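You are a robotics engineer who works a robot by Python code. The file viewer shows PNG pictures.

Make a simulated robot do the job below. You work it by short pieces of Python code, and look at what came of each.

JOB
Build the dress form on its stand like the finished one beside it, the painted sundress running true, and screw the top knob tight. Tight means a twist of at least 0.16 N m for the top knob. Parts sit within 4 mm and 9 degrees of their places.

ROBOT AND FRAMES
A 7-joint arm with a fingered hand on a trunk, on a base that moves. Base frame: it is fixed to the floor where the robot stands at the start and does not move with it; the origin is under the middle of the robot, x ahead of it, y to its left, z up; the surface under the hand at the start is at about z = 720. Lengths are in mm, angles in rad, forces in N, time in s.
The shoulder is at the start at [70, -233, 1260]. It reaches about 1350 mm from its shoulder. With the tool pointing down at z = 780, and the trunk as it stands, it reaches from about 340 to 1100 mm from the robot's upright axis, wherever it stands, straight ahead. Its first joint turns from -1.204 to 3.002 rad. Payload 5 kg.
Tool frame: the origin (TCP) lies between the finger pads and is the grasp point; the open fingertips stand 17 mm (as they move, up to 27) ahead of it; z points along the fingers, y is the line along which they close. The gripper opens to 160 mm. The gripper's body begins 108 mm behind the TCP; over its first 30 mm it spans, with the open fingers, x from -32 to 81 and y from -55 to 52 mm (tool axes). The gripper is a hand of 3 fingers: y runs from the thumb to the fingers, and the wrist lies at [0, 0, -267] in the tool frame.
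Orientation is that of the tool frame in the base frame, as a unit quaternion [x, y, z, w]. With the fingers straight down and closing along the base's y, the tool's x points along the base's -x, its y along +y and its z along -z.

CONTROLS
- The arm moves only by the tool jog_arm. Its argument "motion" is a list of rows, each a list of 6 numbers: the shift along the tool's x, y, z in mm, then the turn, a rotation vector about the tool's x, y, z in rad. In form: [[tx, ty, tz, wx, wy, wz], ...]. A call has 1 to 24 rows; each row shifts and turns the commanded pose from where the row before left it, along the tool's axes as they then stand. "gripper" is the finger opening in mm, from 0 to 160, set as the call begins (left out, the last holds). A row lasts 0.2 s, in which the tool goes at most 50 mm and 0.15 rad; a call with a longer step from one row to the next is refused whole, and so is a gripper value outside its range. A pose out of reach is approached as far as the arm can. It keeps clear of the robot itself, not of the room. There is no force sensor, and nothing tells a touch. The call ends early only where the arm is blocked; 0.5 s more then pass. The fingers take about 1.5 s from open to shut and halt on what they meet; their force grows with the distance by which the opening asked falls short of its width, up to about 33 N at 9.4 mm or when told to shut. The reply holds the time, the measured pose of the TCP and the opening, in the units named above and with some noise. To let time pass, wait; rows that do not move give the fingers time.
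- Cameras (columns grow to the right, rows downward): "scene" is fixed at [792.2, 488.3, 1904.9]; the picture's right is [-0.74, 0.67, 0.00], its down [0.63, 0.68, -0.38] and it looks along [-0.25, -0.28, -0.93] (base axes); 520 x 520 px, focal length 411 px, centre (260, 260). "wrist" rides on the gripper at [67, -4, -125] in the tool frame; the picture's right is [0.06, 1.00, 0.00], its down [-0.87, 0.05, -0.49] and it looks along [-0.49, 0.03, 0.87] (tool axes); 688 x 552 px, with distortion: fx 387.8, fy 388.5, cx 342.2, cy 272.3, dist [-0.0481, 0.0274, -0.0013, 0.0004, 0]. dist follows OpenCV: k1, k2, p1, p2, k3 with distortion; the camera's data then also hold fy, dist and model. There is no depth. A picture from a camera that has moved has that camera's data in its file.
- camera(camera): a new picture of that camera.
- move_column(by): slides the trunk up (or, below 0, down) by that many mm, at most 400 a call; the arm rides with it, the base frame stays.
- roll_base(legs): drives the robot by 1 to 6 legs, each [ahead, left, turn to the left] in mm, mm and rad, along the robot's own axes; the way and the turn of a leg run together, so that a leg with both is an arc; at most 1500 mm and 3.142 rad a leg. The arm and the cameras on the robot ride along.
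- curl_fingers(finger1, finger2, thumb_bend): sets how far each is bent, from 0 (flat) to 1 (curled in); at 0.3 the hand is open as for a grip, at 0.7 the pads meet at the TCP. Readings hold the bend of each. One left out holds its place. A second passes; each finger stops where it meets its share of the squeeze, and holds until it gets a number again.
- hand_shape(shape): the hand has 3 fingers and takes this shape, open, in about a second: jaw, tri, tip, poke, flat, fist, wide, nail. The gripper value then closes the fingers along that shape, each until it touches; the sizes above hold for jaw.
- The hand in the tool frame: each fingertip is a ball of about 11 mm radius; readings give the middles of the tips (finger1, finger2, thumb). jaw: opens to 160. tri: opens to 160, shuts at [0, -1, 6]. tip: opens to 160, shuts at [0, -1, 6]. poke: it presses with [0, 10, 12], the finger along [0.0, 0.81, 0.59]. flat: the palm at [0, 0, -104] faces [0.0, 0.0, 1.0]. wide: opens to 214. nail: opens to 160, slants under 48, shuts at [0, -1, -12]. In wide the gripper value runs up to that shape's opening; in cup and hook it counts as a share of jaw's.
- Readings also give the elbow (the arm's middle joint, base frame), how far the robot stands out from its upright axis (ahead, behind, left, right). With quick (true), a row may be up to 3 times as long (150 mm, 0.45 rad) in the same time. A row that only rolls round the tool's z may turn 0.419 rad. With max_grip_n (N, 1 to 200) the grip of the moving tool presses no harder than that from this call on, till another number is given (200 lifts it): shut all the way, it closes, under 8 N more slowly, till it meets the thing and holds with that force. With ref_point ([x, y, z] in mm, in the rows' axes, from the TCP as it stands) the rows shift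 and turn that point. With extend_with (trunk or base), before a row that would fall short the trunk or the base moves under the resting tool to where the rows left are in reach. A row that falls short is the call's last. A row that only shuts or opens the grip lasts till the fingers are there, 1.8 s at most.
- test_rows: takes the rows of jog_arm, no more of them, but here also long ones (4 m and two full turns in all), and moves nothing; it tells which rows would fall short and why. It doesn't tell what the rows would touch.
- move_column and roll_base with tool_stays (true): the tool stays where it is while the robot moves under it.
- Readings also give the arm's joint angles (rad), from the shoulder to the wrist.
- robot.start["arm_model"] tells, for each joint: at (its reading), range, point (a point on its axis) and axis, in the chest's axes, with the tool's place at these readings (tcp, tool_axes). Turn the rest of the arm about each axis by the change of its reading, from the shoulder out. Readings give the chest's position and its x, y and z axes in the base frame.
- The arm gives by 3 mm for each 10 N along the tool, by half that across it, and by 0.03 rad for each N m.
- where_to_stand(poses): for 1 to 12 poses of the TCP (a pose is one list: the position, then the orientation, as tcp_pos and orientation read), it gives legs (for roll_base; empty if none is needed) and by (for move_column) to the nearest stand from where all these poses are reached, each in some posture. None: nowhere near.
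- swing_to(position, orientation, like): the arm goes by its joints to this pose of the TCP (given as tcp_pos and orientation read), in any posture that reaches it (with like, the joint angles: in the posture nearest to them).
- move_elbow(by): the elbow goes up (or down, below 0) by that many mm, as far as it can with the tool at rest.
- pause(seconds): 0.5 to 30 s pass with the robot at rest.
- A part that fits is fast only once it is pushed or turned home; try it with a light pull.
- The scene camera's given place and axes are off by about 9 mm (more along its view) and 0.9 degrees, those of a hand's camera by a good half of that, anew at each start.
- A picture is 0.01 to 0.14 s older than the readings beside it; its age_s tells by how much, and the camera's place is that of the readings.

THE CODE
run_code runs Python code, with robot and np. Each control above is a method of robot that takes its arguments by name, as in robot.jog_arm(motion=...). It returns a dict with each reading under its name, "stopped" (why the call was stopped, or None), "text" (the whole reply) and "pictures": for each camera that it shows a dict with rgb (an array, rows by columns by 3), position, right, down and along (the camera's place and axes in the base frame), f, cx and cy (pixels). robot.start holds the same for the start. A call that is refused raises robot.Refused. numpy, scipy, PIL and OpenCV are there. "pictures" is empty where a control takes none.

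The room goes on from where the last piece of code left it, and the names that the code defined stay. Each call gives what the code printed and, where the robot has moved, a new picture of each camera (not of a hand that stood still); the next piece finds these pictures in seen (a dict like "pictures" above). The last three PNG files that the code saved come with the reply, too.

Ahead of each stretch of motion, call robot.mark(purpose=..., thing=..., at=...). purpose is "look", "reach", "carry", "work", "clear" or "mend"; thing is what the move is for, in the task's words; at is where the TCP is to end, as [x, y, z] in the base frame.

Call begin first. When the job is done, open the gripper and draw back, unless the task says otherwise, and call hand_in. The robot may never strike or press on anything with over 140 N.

Request:
begin()

```text
The code runs in /workdir/runs/start0.
time_s: 0.0
tcp_pos: [522.7, 402.5, 1066.7]
orientation: [0.0, 1.0, 0.0, 0.0]
width: 159.6
shape: jaw
bend: [0.3, 0.3, 0.3]
fingertips: [[14.9, 89.9, 7.3], [-14.7, 89.8, 7.4], [0.2, -91.8, 4.5]]
joint angles: [1.951, -0.309, -1.574, 1.536, -1.461, 0.363, 1.862]
elbow: [555.8, -27.3, 1455.0]
trunk travel left (down, up): [-650.0, 290.0]
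robot x, y, heading: [-2.3, 3.5, 0.001]
stands out: [652.0, 280.0, 504.0, 320.0]
chest position: [4.8, 0.5, 1258.8]
chest axes: [[1.0, 0.0, -0.0042], [0.0, 1.0, -0.0004], [0.0042, 0.0004, 1.0]]
at 0 s; pictures: scene, wrist
```

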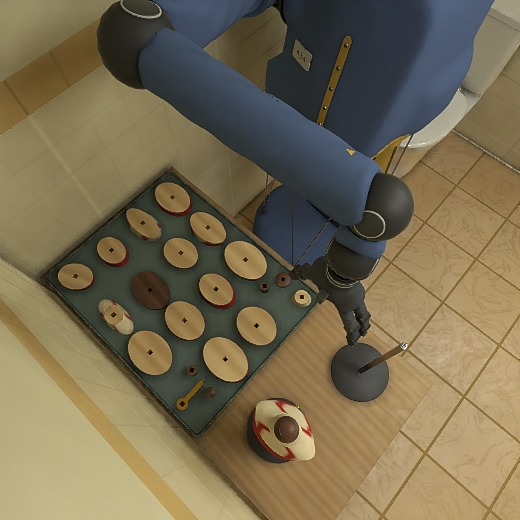

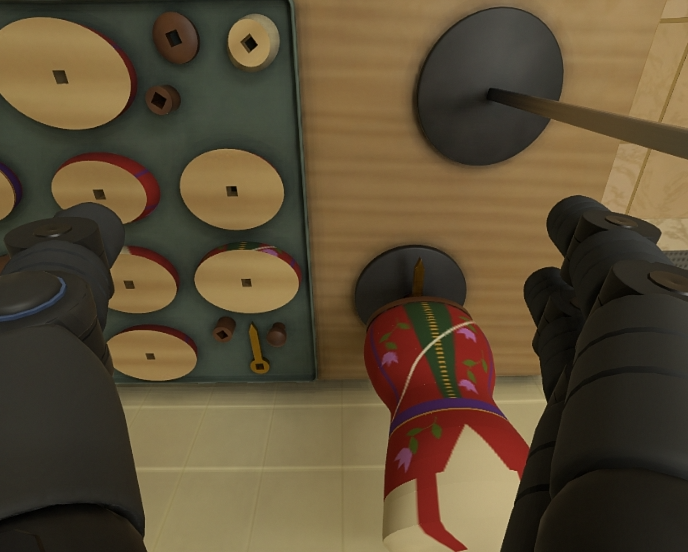

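```python
from PIL import Image
import cv2, os
print(os.getcwd())
print({k:v for k,v in robot.start.items() if k not in('pictures','text')})
for k,p in robot.start['pictures'].items():
    print(k,{a:b for a,b in p.items() if a!='rgb'})
S0=robot.start['pictures']['scene'];W0=robot.start['pictures']['wrist']
def crop(img,x0,y0,x1,y1,s,name):
    im=Image.fromarray(img[y0:y1,x0:x1]).resize(((x1-x0)*s,(y1-y0)*s),Image.LANCZOS); im.save(name); return im
crop(S0['rgb'],30,150,340,450,4,'s_tray.png')
crop(S0['rgb'],220,260,450,490,5,'s_stand.png')
crop(W0['rgb'],0,0,688,552,2,'w0.png')
```

```text
/workdir/runs/start0
{'stopped': None, 'time_s': 0.0, 'tcp_pos': [522.7, 402.5, 1066.7], 'orientation': [0.0, 1.0, 0.0, 0.0], 'width': 159.6, 'shape': 'jaw', 'bend': [0.3, 0.3, 0.3], 'fingertips': [[14.9, 89.9, 7.3], [-14.7, 89.8, 7.4], [0.2, -91.8, 4.5]], 'joint angles': [1.951, -0.309, -1.574, 1.536, -1.461, 0.363, 1.862], 'elbow': [555.8, -27.3, 1455.0], 'trunk travel left (down, up)': [-650.0, 290.0], 'robot x, y, heading': [-2.3, 3.5, 0.001], 'stands out': [652.0, 280.0, 504.0, 320.0], 'chest position': [4.8, 0.5, 1258.8], 'chest axes': [[1.0, 0.0, -0.0042], [0.0, 1.0, -0.0004], [0.0042, 0.0004, 1.0]], 'arm_model': {'at': [1.95145, -0.30823, -1.57429, 1.53502, -1.46119, 0.36373, 1.86262], 'range': [[-1.15192, 2.96706], [-0.40143, 2.56563], [-2.56563, 2.56563], [0.03491, 2.51327], [-1.46608, 1.46608], [-2.00713, 2.00713], [-3.00197, 3.00197]], 'point': [[64.7, -145.7, 0.8], [64.7, -233.7, 0.7], [213.5, -182.6, 61.0], [550.2, -27.5, 197.3], [478.6, 391.2, 166.9], [511.3, 400.8, 79.0], [511.7, 400.8, 24.0]], 'axis': [[0.0, -1.0, -0.0004], [0.3754, 0.0004, -0.9269], [0.8832, 0.3032, 0.3578], [-0.3764, 0.0029, 0.9265], [0.8926, 0.2689, 0.3618], [-0.2877, 0.9577, -0.0019], [0.0068, 0.0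, -1.0]], 'slides': [False, False, False, False, False, False, False], 'tcp': [513.1, 400.8, -187.7], 'tool_axes': [[-1.0, 0.0, -0.0068], [0.0, 1.0, 0.0], [0.0068, 0.0, -1.0]]}}
scene {'position': array([ 792.2,  488.3, 1904.9]), 'right': array([-0.738 ,  0.6748,  0.    ]), 'down': array([ 0.6255,  0.6841, -0.3753]), 'along': array([-0.2532, -0.2769, -0.9269]), 'f': 411.2, 'cx': 260.0, 'cy': 260.0, 'age_s': 0.03}
wrist {'position': array([ 454.1,  397.7, 1191.3]), 'right': array([-0.0624,  0.9981, -0.0018]), 'down': array([0.869 , 0.0552, 0.4917]), 'along': array([ 0.4908,  0.0291, -0.8707]), 'f': 387.8, 'cx': 342.2, 'cy': 272.3, 'fy': 388.5, 'dist': array([-0.0481,  0.0274, -0.0013,  0.0004,  0.    ]), 'model': 'radial', 'age_s': 0.019}
at 0 s; pictures: s_tray.png, s_stand.png, w0.png
```

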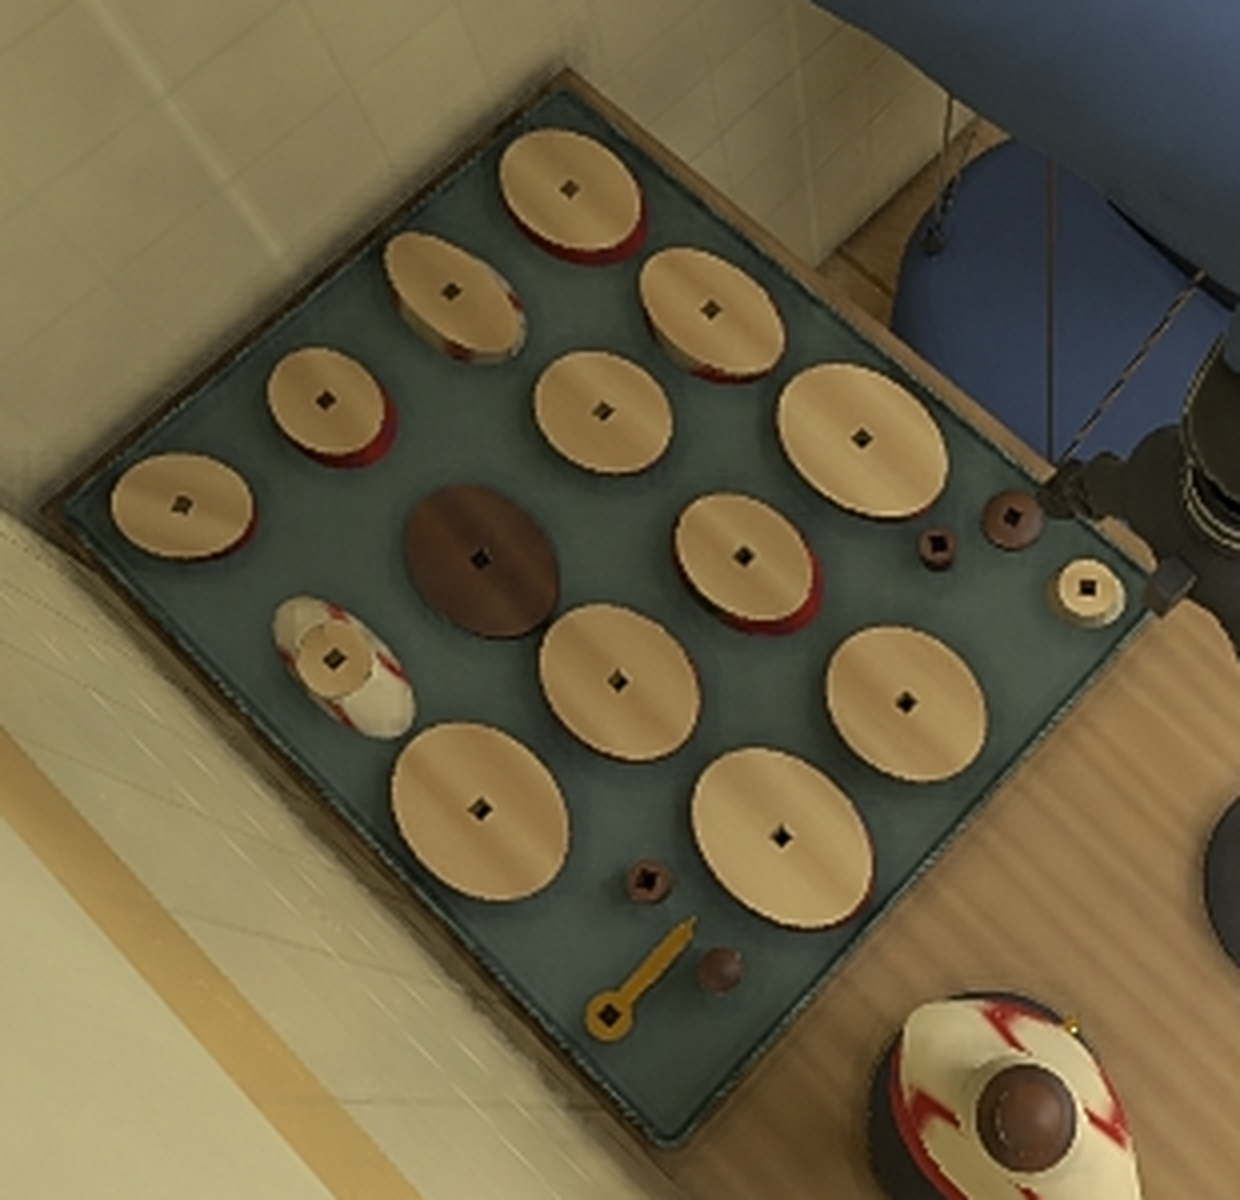

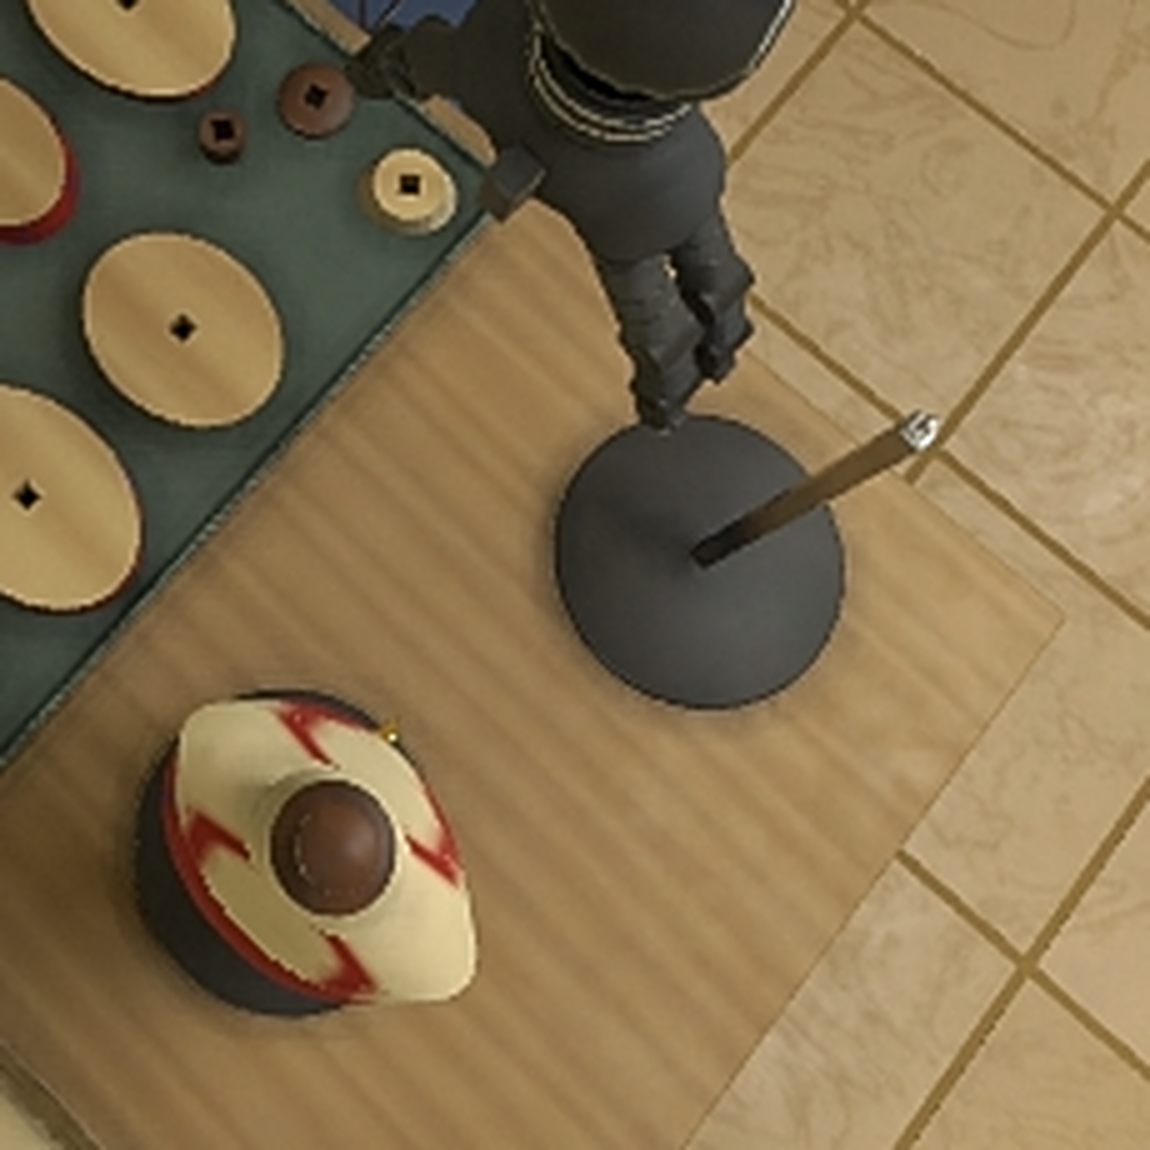

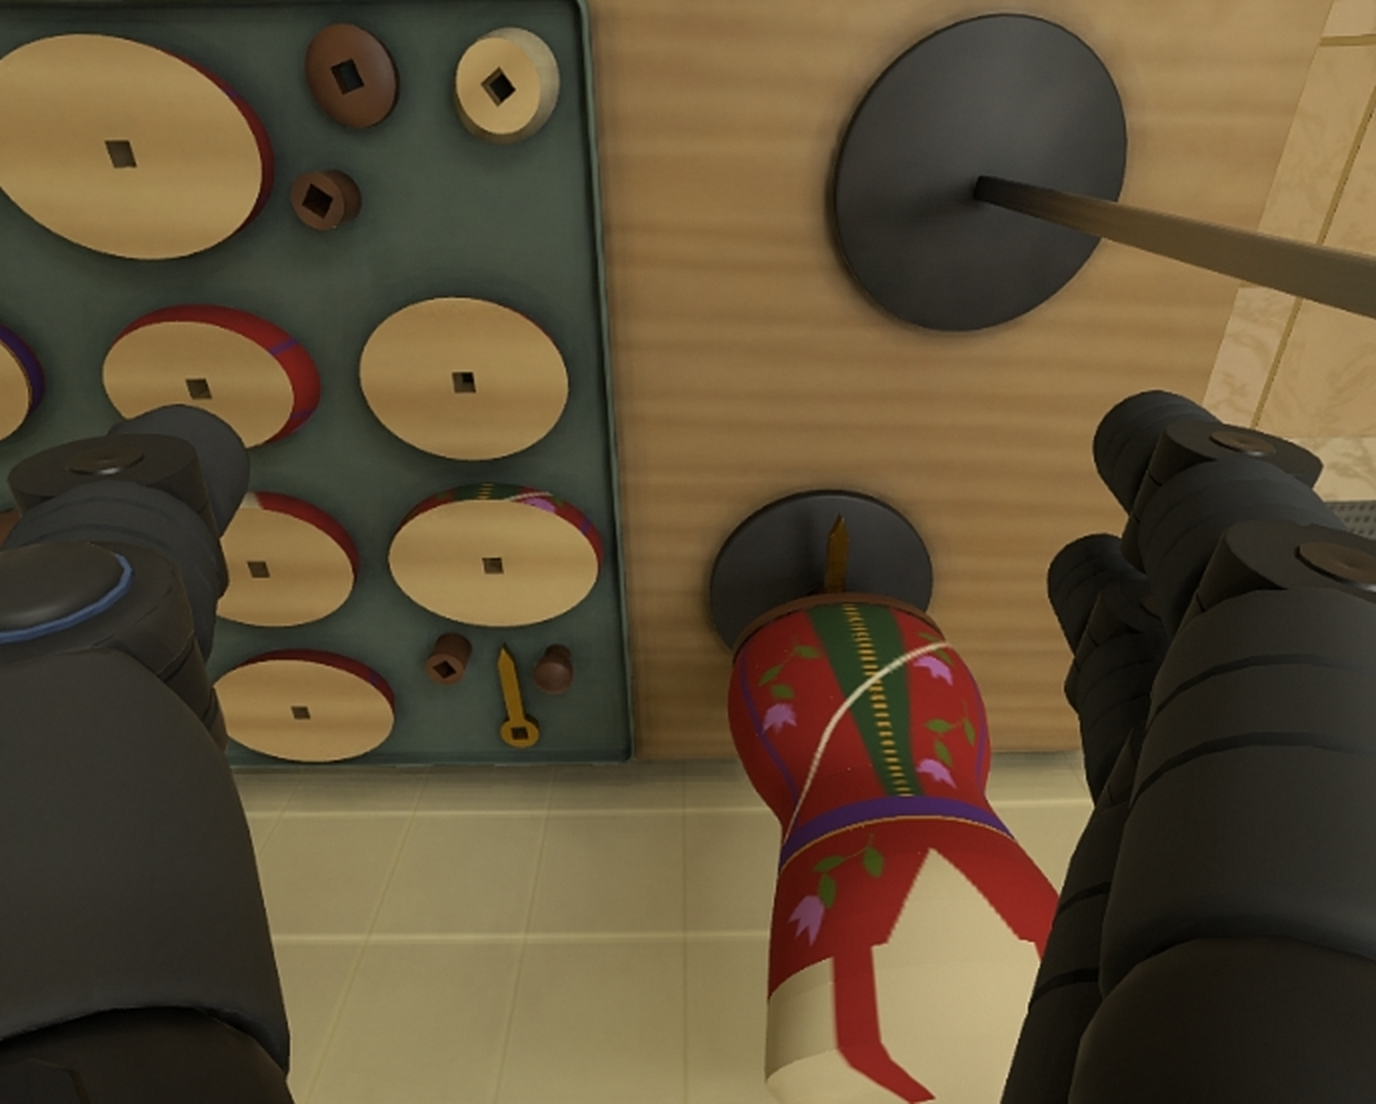

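```python
from scipy.spatial.transform import Rotation as Rot
np.set_printoptions(precision=1,suppress=True,linewidth=150)
def camR(c): 
    R=np.array([c['right'],c['down'],c['along']],float); u,s,vt=np.linalg.svd(R); return u@vt
def camK(c): return np.array([[c['f'],0,c['cx']],[0,c.get('fy',c['f']),c['cy']],[0,0,1.]])
def camD(c): return np.array(c.get('dist',np.zeros(5)),float)
def proj(c,P):
    P=np.atleast_2d(np.array(P,float)); q=(P-c['position'])@camR(c).T
    x=q[:,0]/q[:,2];y=q[:,1]/q[:,2];k1,k2,p1,p2,k3=camD(c);r2=x*x+y*y
    f=1+k1*r2+k2*r2*r2+k3*r2**3
    xd=x*f+2*p1*x*y+p2*(r2+2*x*x); yd=y*f+p1*(r2+2*y*y)+2*p2*x*y
    return np.stack([c['f']*xd+c['cx'],c.get('fy',c['f'])*yd+c['cy']],1)
def ray(c,uv):
    uv=np.atleast_2d(np.array(uv,float))
    n=cv2.undistortPointsIter(uv.reshape(-1,1,2),camK(c),camD(c),None,None,(3,50,1e-9)).reshape(-1,2) if hasattr(cv2,'undistortPointsIter') else cv2.undistortPoints(uv.reshape(-1,1,2),camK(c),camD(c)).reshape(-1,2)
    d=np.c_[n,np.ones(len(n))]@camR(c); return d/np.linalg.norm(d,axis=1)[:,None]
def onz(c,uv,z):
    d=ray(c,uv); t=(z-c['position'][2])/d[:,2]; return c['position']+d*t[:,None]
def tri(obs):
    A=np.zeros((3,3));b=np.zeros(3)
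    for c,uv in obs:
        d=ray(c,uv)[0];M=np.eye(3)-np.outer(d,d);A+=M;b+=M@c['position']
    P=np.linalg.solve(A,b); return P,[proj(c,P)[0]-uv for c,uv in obs]
def st(x,y): return np.array([30+x/4-.5,150+y/4-.5])
def ss(x,y): return np.array([220+x/5-.5,260+y/5-.5])
def ww(x,y): return np.array([x/2-.5,y/2-.5])
pairs={'big6':(st(862,439),ww(121,154)),'cap':(st(1012,517),ww(347,76)),'neck':(st(1088,588),ww(499,87)),'sp1':(st(938,544),ww(318,201)),
'9':(st(743,556),ww(198,388)),'12':(st(906,702),ww(464,382)),'11':(st(618,681),ww(258,569)),'14':(st(781,837),ww(492,565)),'13':(st(481,809),ww(301,713)),
'sp2':(st(647,880),ww(445,668)),'ptr':(st(608,1015),ww(519,733)),'ptrtip':(st(694,918),ww(503,642)),'rodfoot':(ss(702,556),ww(983,187)),'mtip':(ss(394,730),ww(840,514))}
for k,(a,b) in pairs.items(): print(k,*tri([(S0,a),(W0,b)]))
for n,p in dict(a=(568,70),b=(42,515),c=(668,1145)).items(): print(n,onz(S0,st(*p),720))
print(onz(S0,ss(1062,615),720))
for z in (1050,1100,1150,1200): print(z,onz(S0,ss(920,430),z),onz(S0,ss(333,847),z))
```

```text
big6 [496.8  96.8 725.3] [array([ 0.1, -2.5]), array([7.6, 5.3])]
cap [450.9 216.7 702.5] [array([-0.4, -2. ]), array([5.8, 3.7])]
neck [449.3 297.8 699.5] [array([-0.8, -1.3]), array([4.2, 1.3])]
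sp1 [512.8 198.7 721.3] [array([-0.5, -2. ]), array([5.7, 2.8])]
9 [627.2 105.5 722.1] [array([-0.4, -2.4]), array([6.4, 2.6])]
12 [613.5 271.6 715.4] [array([-0.9, -1.6]), array([4.2, 0.8])]
11 [758.  117.5 723.9] [array([-0.7, -2.4]), array([5.6, 1.3])]
14 [745.  283.3 719.1] [array([-1.2, -1.8]), array([4.4, 0.3])]
13 [888.1 125.5 727.4] [array([-0.9, -2.4]), array([4.9, 0.6])]
sp2 [833.2 244.2 728.1] [array([-1.1, -1.9]), array([4.2, 0.3])]
ptr [910.9 293.3 711.2] [array([-1.2, -1.8]), array([3.7, 0. ])]
ptrtip [826.6 282.1 700.2] [array([-1.1, -1.6]), array([3.6, 0.2])]
rodfoot [481.7 572.3 698.4] [array([0.2, 0. ]), array([-0.5,  0.3])]
mtip [681.7 516.8 731.7] [array([-0.9, -0.5]), array([ 2. , -0.5])]
a [[ 460.3 -323.5  720. ]]
b [[1004.9 -274.7  720. ]]
c [[931.8 391.6 720. ]]
[[364.  726.7 720. ]]
1050 [[ 468.3  574.  1050. ]] [[ 758.1  525.4 1050. ]]
1100 [[ 487.3  569.  1100. ]] [[ 760.1  523.2 1100. ]]
1150 [[ 506.2  564.  1150. ]] [[ 762.1  521.  1150. ]]
1200 [[ 525.2  559.  1200. ]] [[ 764.1  518.9 1200. ]]
at 0 s; pictures: none, as the robot has not moved
```

```python
def grab(cam,n=4):
    acc=None
    for i in range(n):
        r=robot.camera(camera=cam);p=r['pictures'][cam]
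        acc=p['rgb'].astype(float) if acc is None else acc+p['rgb']
        if i==0: ps=[]
        ps.append(p)
    q=dict(p);q['rgb']=np.clip(acc/n+.5,0,255).astype(np.uint8)
    for k in('position','right','down','along'): q[k]=np.mean([a[k] for a in ps],0)
    q['reading']={k:v for k,v in r.items() if k not in('pictures','text')}
    return q,ps
Wa,ps=grab('wrist',4)
for p in ps: print(p['position'],p['along']*1000)
print(Wa['reading'])
Sa,ps=grab('scene',6)
def gam(img,g=0.7): return (255*(img/255.)**g).astype(np.uint8)
crop(gam(Wa['rgb']),340,230,560,552,4,'a.png')
crop(gam(Wa['rgb']),90,220,320,390,6,'b.png')
crop(gam(Sa['rgb']),0,0,520,520,2,'c.png')
for uv,z in (((440,135),400),((470,100),400),((410,165),400),((455,130),0),((520,170),0),((255,225),200),((290,185),200),((235,215),0),((275,180),0)): print(uv,onz(S0,uv,z))
```

```text
[ 454.1  397.7 1191.3] [ 490.8   29.1 -870.7]
[ 454.1  397.7 1191.3] [ 490.8   29.1 -870.7]
[ 454.1  397.7 1191.3] [ 490.8   29.1 -870.7]
[ 454.1  397.7 1191.3] [ 490.8   29.1 -870.7]
{'stopped': None, 'taken': ''}
(440, 135) [[-626.7  137.5  400. ]]
(470, 100) [[-891.1  105.8  400. ]]
(410, 165) [[-402.3  150.1  400. ]]
(455, 130) [[-1095.4    80.1     0. ]]
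(520, 170) [[-1139.7   488.3     0. ]]
(255, 225) [[ 225.5 -165.8  200. ]]
(290, 185) [[ -44.2 -211.7  200. ]]
(235, 215) [[ 197.  -356.4    0. ]]
(275, 180) [[-104.2 -371.5    0. ]]
at 0 s; pictures: a.png, b.png, c.png
```

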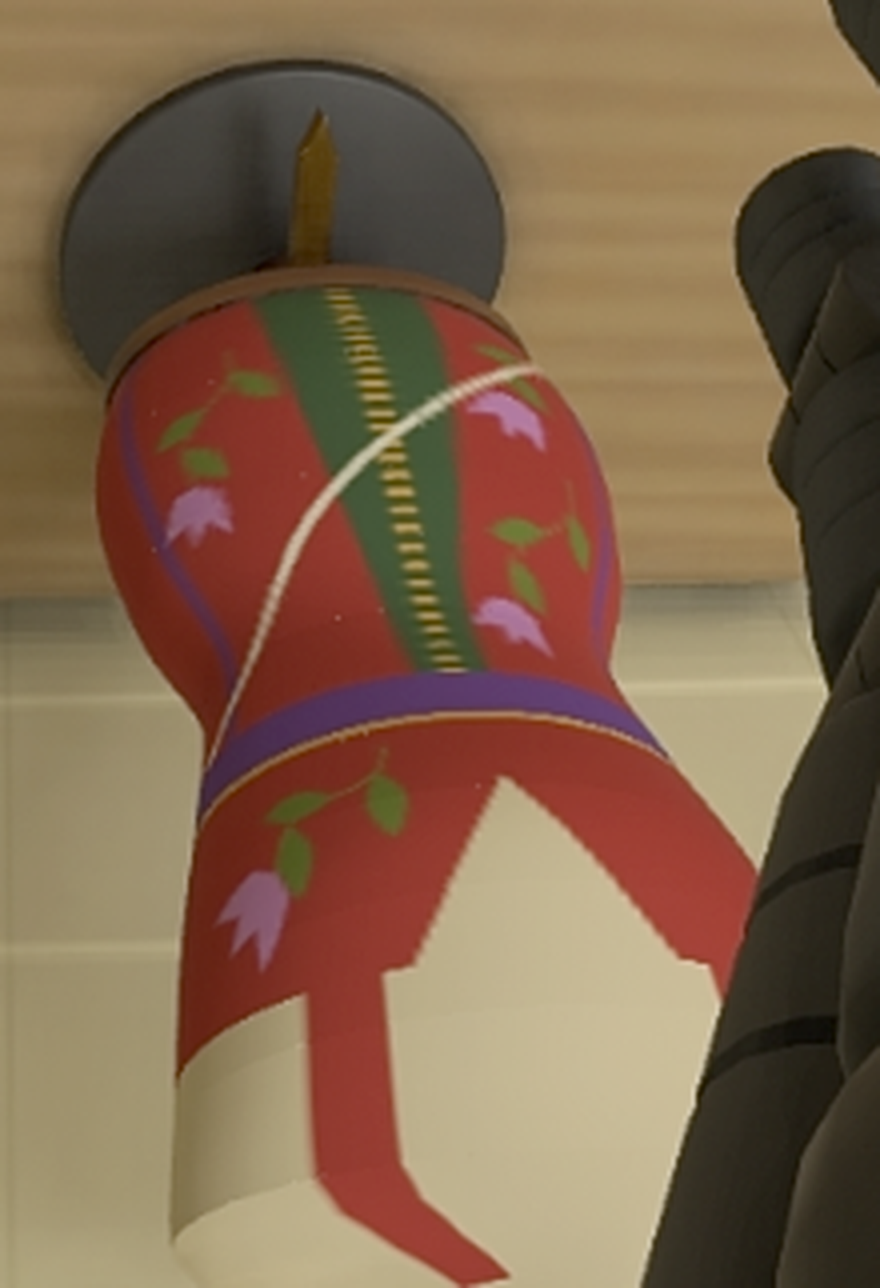

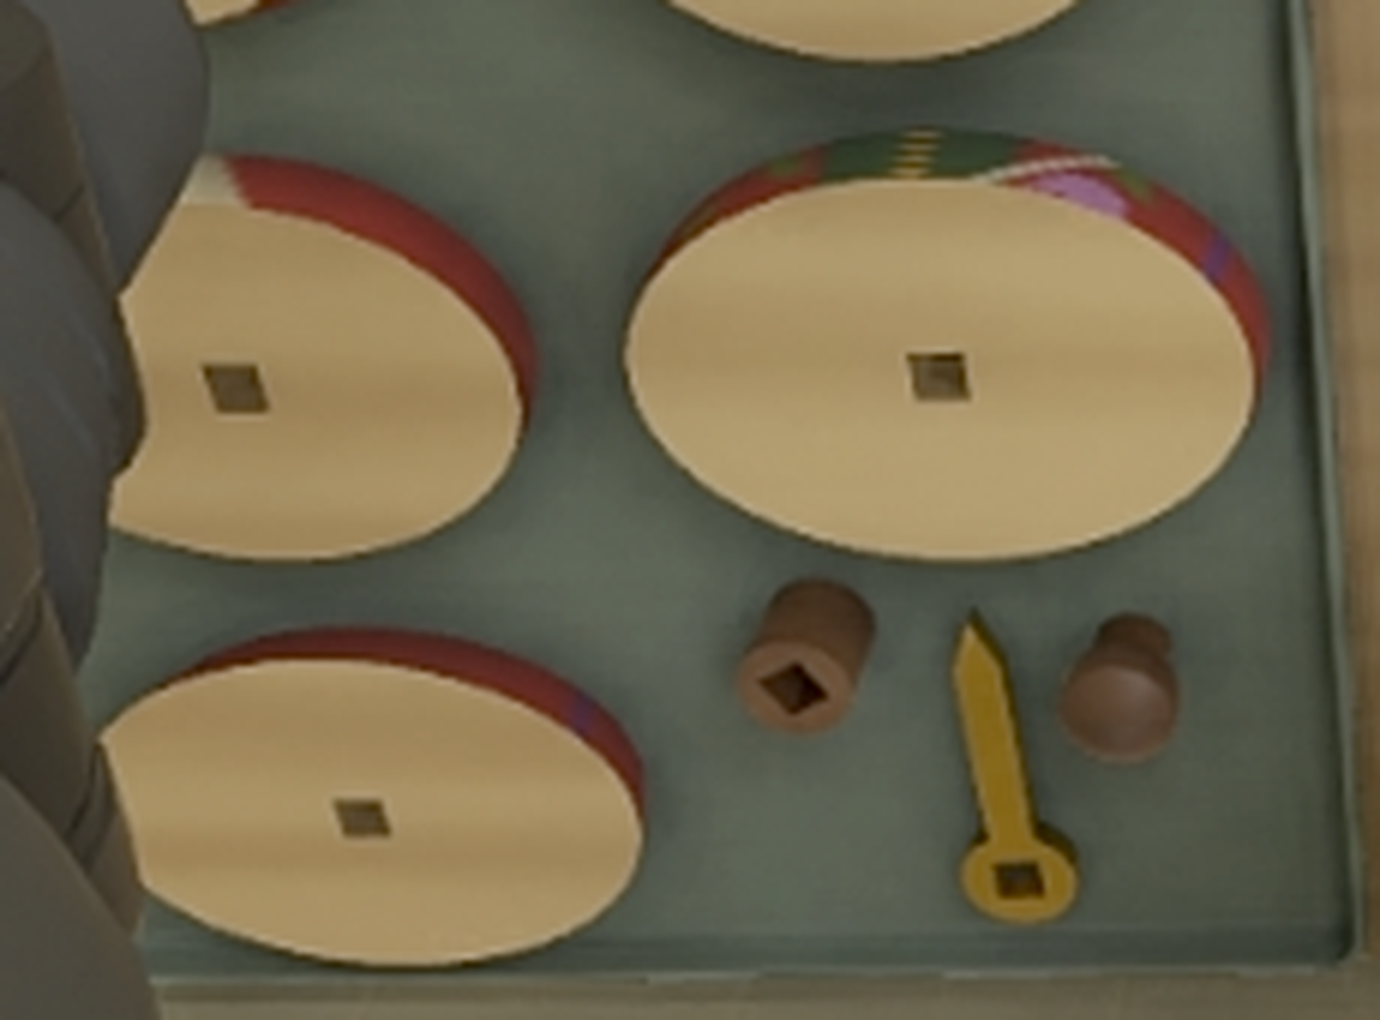

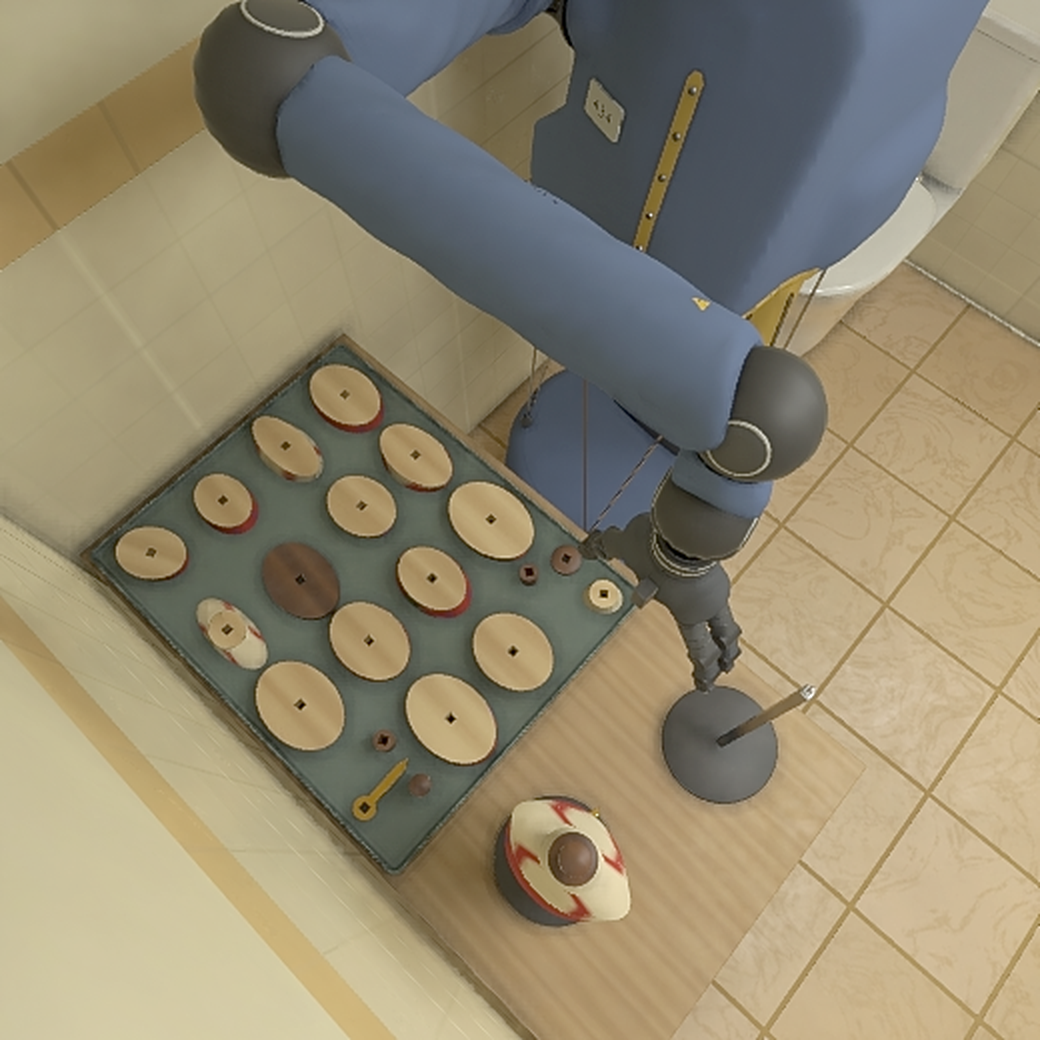

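```python
from scipy.optimize import least_squares
AM=robot.start['arm_model']
Q0=np.array(AM['at']);RNG=np.array(AM['range']);PT=np.array(AM['point']);AX=np.array(AM['axis']);AX/=np.linalg.norm(AX,axis=1)[:,None]
TCP0=np.array(AM['tcp']);RT0=np.array(AM['tool_axes']).T
def rod_(a,t):
    K=np.array([[0,-a[2],a[1]],[a[2],0,-a[0]],[-a[1],a[0],0]]);return np.eye(3)+np.sin(t)*K+(1-np.cos(t))*K@K
def fk(q,chest=(np.zeros(3),np.eye(3)),full=False):
    R=chest[1].copy();p=chest[0].copy();pts=[];axs=[]
    for i in range(7):
        pts.append(R@PT[i]+p);axs.append(R@AX[i])
        Ri=rod_(AX[i],q[i]-Q0[i]); p=p+R@(PT[i]-Ri@PT[i]); R=R@Ri
    if full: return R@TCP0+p,R@RT0,np.array(pts),np.array(axs)
    return R@TCP0+p,R@RT0
MID=RNG.mean(1);HALF=(RNG[:,1]-RNG[:,0])/2
def ik(p,R,chest,q0,iters=80,k=0.3):
    q=np.array(q0,float)
    for it in range(iters):
        pp,RR,pts,axs=fk(q,chest,True)
        e=np.r_[(p-pp)/400,Rot.from_matrix(R@RR.T).as_rotvec()]
        J=np.r_[np.cross(axs,pp-pts).T/400,axs.T]
        Jp=J.T@np.linalg.inv(J@J.T+1e-4*np.eye(6))
        u=(q-MID)/HALF; g=-k*u**5/HALF*(it<iters-8)
        dq=Jp@e+(np.eye(7)-Jp@J)@g
        m=np.abs(dq).max()
        if m>.3:dq*=.3/m
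        q=np.clip(q+dq,RNG[:,0],RNG[:,1])
    pp,RR=fk(q,chest)
    err=np.linalg.norm(p-pp)+400*np.linalg.norm(Rot.from_matrix(R@RR.T).as_rotvec())
    return q,err,np.min(np.minimum(q-RNG[:,0],RNG[:,1]-q))
def Rz(a): return Rot.from_euler('z',a).as_matrix()
def ori(psi,tilt=0.):
    # psi (deg): azimuth of the tool's +x (camera side); tilt (deg): the hand leans toward that side
    a=np.radians(psi);t=np.radians(tilt);h=np.array([np.cos(a),np.sin(a),0]);up=np.array([0,0,1.])
    x=h*np.cos(t)-up*np.sin(t);z=-h*np.sin(t)-up*np.cos(t);return np.c_[x,np.cross(z,x),z]
print(fk(robot.start['joint angles'],(np.array(robot.start['chest position']),np.array(robot.start['chest axes']).T)))
qn=np.array([0.8,0.5,-0.8,1.3,-0.5,0,1.0])
tests={'rodTop-y':((482,557,1110),-85,18),'rodTop+y':((482,587,1110),95,18),'rodTop-x':((467,572,1110),185,18),'rodLow-y':((482,557,740),-85,18),'rodLow+y':((482,587,740),95,18),'knob':((482,572,1110),180,0),
'farR+y':((930,-210,730),95,18),'nearR+y':((530,-210,730),95,18),'nearR-y':((510,-60,730),-85,18),'far-y':((890,120,730),-85,18),'far+y':((890,120,730),95,18),'ptr':((860,290,725),185,15),'neck':((450,298,730),185,15),'12-y':((613,271,730),-85,18),'12+y':((613,271,730),95,18)}
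for bx,by,h,dz in [(0,300,0,0),(0,450,0,0),(0,450,0,150),(-40,550,0,100),(-40,450,0.2,150),(-40,300,0.3,150),(-40,650,-0.2,150)]:
    ch=(np.array([bx,by,1259.+dz]),Rz(h));out=[]
    for n,(p,psi,t) in tests.items():
        best=None
        for j7 in(-1.5,1.5):
            q0=qn.copy();q0[6]=j7
            q,e,m=ik(np.array(p,float),ori(psi,t),ch,q0,50)
            s=m if e<2 else -e/100
            if best is None or s>best[0]:best=(s,q)
        out.append('%s %.2f(%.1f)'%(n,best[0],best[1][6]))
    print((bx,by,h,dz),' | '.join(out))
```

```text
(array([ 516.3,  401.5, 1068.4]), array([[-1., -0.,  0.],
       [-0.,  1., -0.],
       [-0., -0., -1.]]))
(0, 300, 0, 0) rodTop-y 0.43(0.4) | rodTop+y -1.73(3.0) | rodTop-x 0.24(2.2) | rodLow-y 0.46(0.1) | rodLow+y -2.00(3.0) | knob 0.31(2.1) | farR+y 0.18(2.0) | nearR+y 0.12(2.5) | nearR-y 0.37(-0.9) | far-y 0.47(-0.9) | far+y 0.19(2.5) | ptr 0.37(1.1) | neck 0.15(2.1) | 12-y 0.46(-0.4) | 12+y -0.67(3.0)
(0, 450, 0, 0) rodTop-y 0.22(0.4) | rodTop+y -1.86(3.0) | rodTop-x 0.17(2.2) | rodLow-y 0.35(0.0) | rodLow+y -2.19(3.0) | knob 0.34(2.1) | farR+y 0.29(-0.5) | nearR+y 0.07(2.1) | nearR-y 0.37(-1.2) | far-y 0.45(-1.1) | far+y 0.20(2.3) | ptr 0.38(0.9) | neck 0.03(1.7) | 12-y 0.44(-0.6) | 12+y -0.23(3.0)
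(0, 450, 0, 150) rodTop-y 0.20(0.3) | rodTop+y -2.20(3.0) | rodTop-x 0.15(2.3) | rodLow-y 0.48(-0.3) | rodLow+y -1.66(3.0) | knob 0.32(2.1) | farR+y 0.56(-0.6) | nearR+y 0.29(1.9) | nearR-y 0.59(-1.3) | far-y 0.55(-1.2) | far+y 0.26(-0.5) | ptr 0.45(0.7) | neck 0.28(1.3) | 12-y 0.54(-0.8) | 12+y 0.06(2.9)
(-40, 550, 0, 100) rodTop-y 0.18(0.1) | rodTop+y -1.61(3.0) | rodTop-x 0.06(2.1) | rodLow-y 0.46(-0.4) | rodLow+y -1.44(3.0) | knob 0.26(1.9) | farR+y 0.41(-0.4) | nearR+y 0.28(1.7) | nearR-y 0.49(-1.4) | far-y 0.50(-1.3) | far+y 0.28(-0.6) | ptr 0.44(0.6) | neck 0.24(1.0) | 12-y 0.50(-0.9) | 12+y 0.21(2.8)
(-40, 450, 0.2, 150) rodTop-y 0.17(0.3) | rodTop+y -2.17(3.0) | rodTop-x 0.11(2.3) | rodLow-y 0.50(-0.3) | rodLow+y -1.70(3.0) | knob 0.28(2.1) | farR+y 0.57(-0.5) | nearR+y 0.40(1.9) | nearR-y 0.72(-1.3) | far-y 0.55(-1.2) | far+y 0.26(-0.5) | ptr 0.47(0.7) | neck 0.27(1.2) | 12-y 0.58(-0.8) | 12+y 0.07(2.9)
(-40, 300, 0.3, 150) rodTop-y 0.32(0.4) | rodTop+y 0.26(-2.7) | rodTop-x 0.33(2.3) | rodLow-y 0.50(-0.1) | rodLow+y 0.20(-2.8) | knob 0.40(2.2) | farR+y 0.22(1.7) | nearR+y 0.27(2.3) | nearR-y 0.53(-1.1) | far-y 0.57(-1.0) | far+y 0.19(2.4) | ptr 0.45(-0.6) | neck 0.29(-0.7) | 12-y 0.57(-0.6) | 12+y -0.18(-3.0)
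(-40, 650, -0.2, 150) rodTop-y 0.25(-0.1) | rodTop+y -1.10(3.0) | rodTop-x 0.07(1.8) | rodLow-y 0.50(-0.6) | rodLow+y -0.51(3.0) | knob 0.28(1.7) | farR+y -1.04(-0.5) | nearR+y 0.44(-0.3) | nearR-y 0.49(-1.6) | far-y -1.03(-0.8) | far+y 0.48(-0.6) | ptr 0.50(0.3) | neck 0.42(0.6) | 12-y 0.53(-1.1) | 12+y 0.23(2.5)
at 0 s; pictures: none, as the robot has not moved
```

```python
LOG=[]
def show(r,keys=('stopped','time_s','tcp_pos','orientation','width','bend','fingertips','joint angles','elbow')):
    print({k:r.get(k) for k in keys})
def keep(r):
    global cur
    cur={k:v for k,v in r.items() if k not in('pictures',)}; LOG.append(cur); return r
robot.mark(purpose='look',thing='stand and finished dress form',at=[523,402,1197])
r=keep(robot.move_column(by=130));show(r)
r=keep(robot.roll_base(legs=[[20,430,0.15]],tool_stays=True));print(r['text'])
W1,_=grab('wrist',3);W1['reading']=cur
```

```text
{'stopped': None, 'time_s': 2.2, 'tcp_pos': [522.1, 401.9, 1195.9], 'orientation': [0.0, 1.0, 0.0, -0.001], 'width': 159.6, 'bend': [0.3, 0.3, 0.3], 'fingertips': [[14.7, 90.7, 5.3], [-16.0, 90.2, 7.0], [0.2, -91.8, 4.5]], 'joint angles': [1.951, -0.309, -1.571, 1.534, -1.464, 0.365, 1.862], 'elbow': [558.0, -26.0, 1581.2]}
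time_s: 11.1
tcp_pos: [522.8, 398.7, 1195.7]
orientation: [-0.002, 1.0, 0.001, -0.001]
width: 159.6
shape: jaw
bend: [0.3, 0.3, 0.3]
fingertips: [[14.7, 90.7, 5.3], [-16.0, 90.2, 7.0], [0.2, -91.8, 4.5]]
joint angles: [1.993, 0.634, -1.63, 2.363, -1.461, 0.372, 1.887]
elbow: [567.3, -25.3, 1583.6]
trunk travel left (down, up): [-780.0, 160.0]
robot x, y, heading: [-14.9, 429.3, 0.15]
stands out: [604.0, 280.0, 280.0, 620.0]
chest position: [-6.3, 424.4, 1388.7]
chest axes: [[0.9888, 0.1489, -0.004], [-0.1489, 0.9889, 0.0033], [0.0044, -0.0027, 1.0]]
at 11 s; pictures: scene, wrist
```

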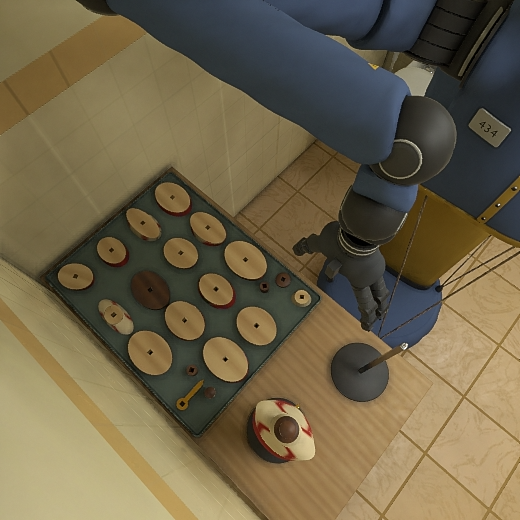

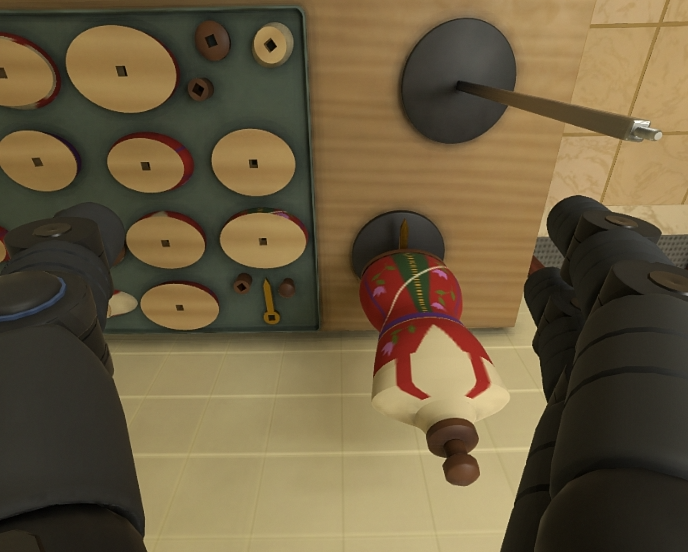

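```python
crop(gam(W1['rgb']),590,95,680,165,12,'a.png')
crop(gam(W1['rgb']),340,200,530,500,4,'b.png')
crop(gam(W1['rgb']),0,0,330,340,4,'c.png')
print(W1['position'])
```

```text
[ 454.6  394.9 1319.2]
at 11 s; pictures: a.png, b.png, c.png
```

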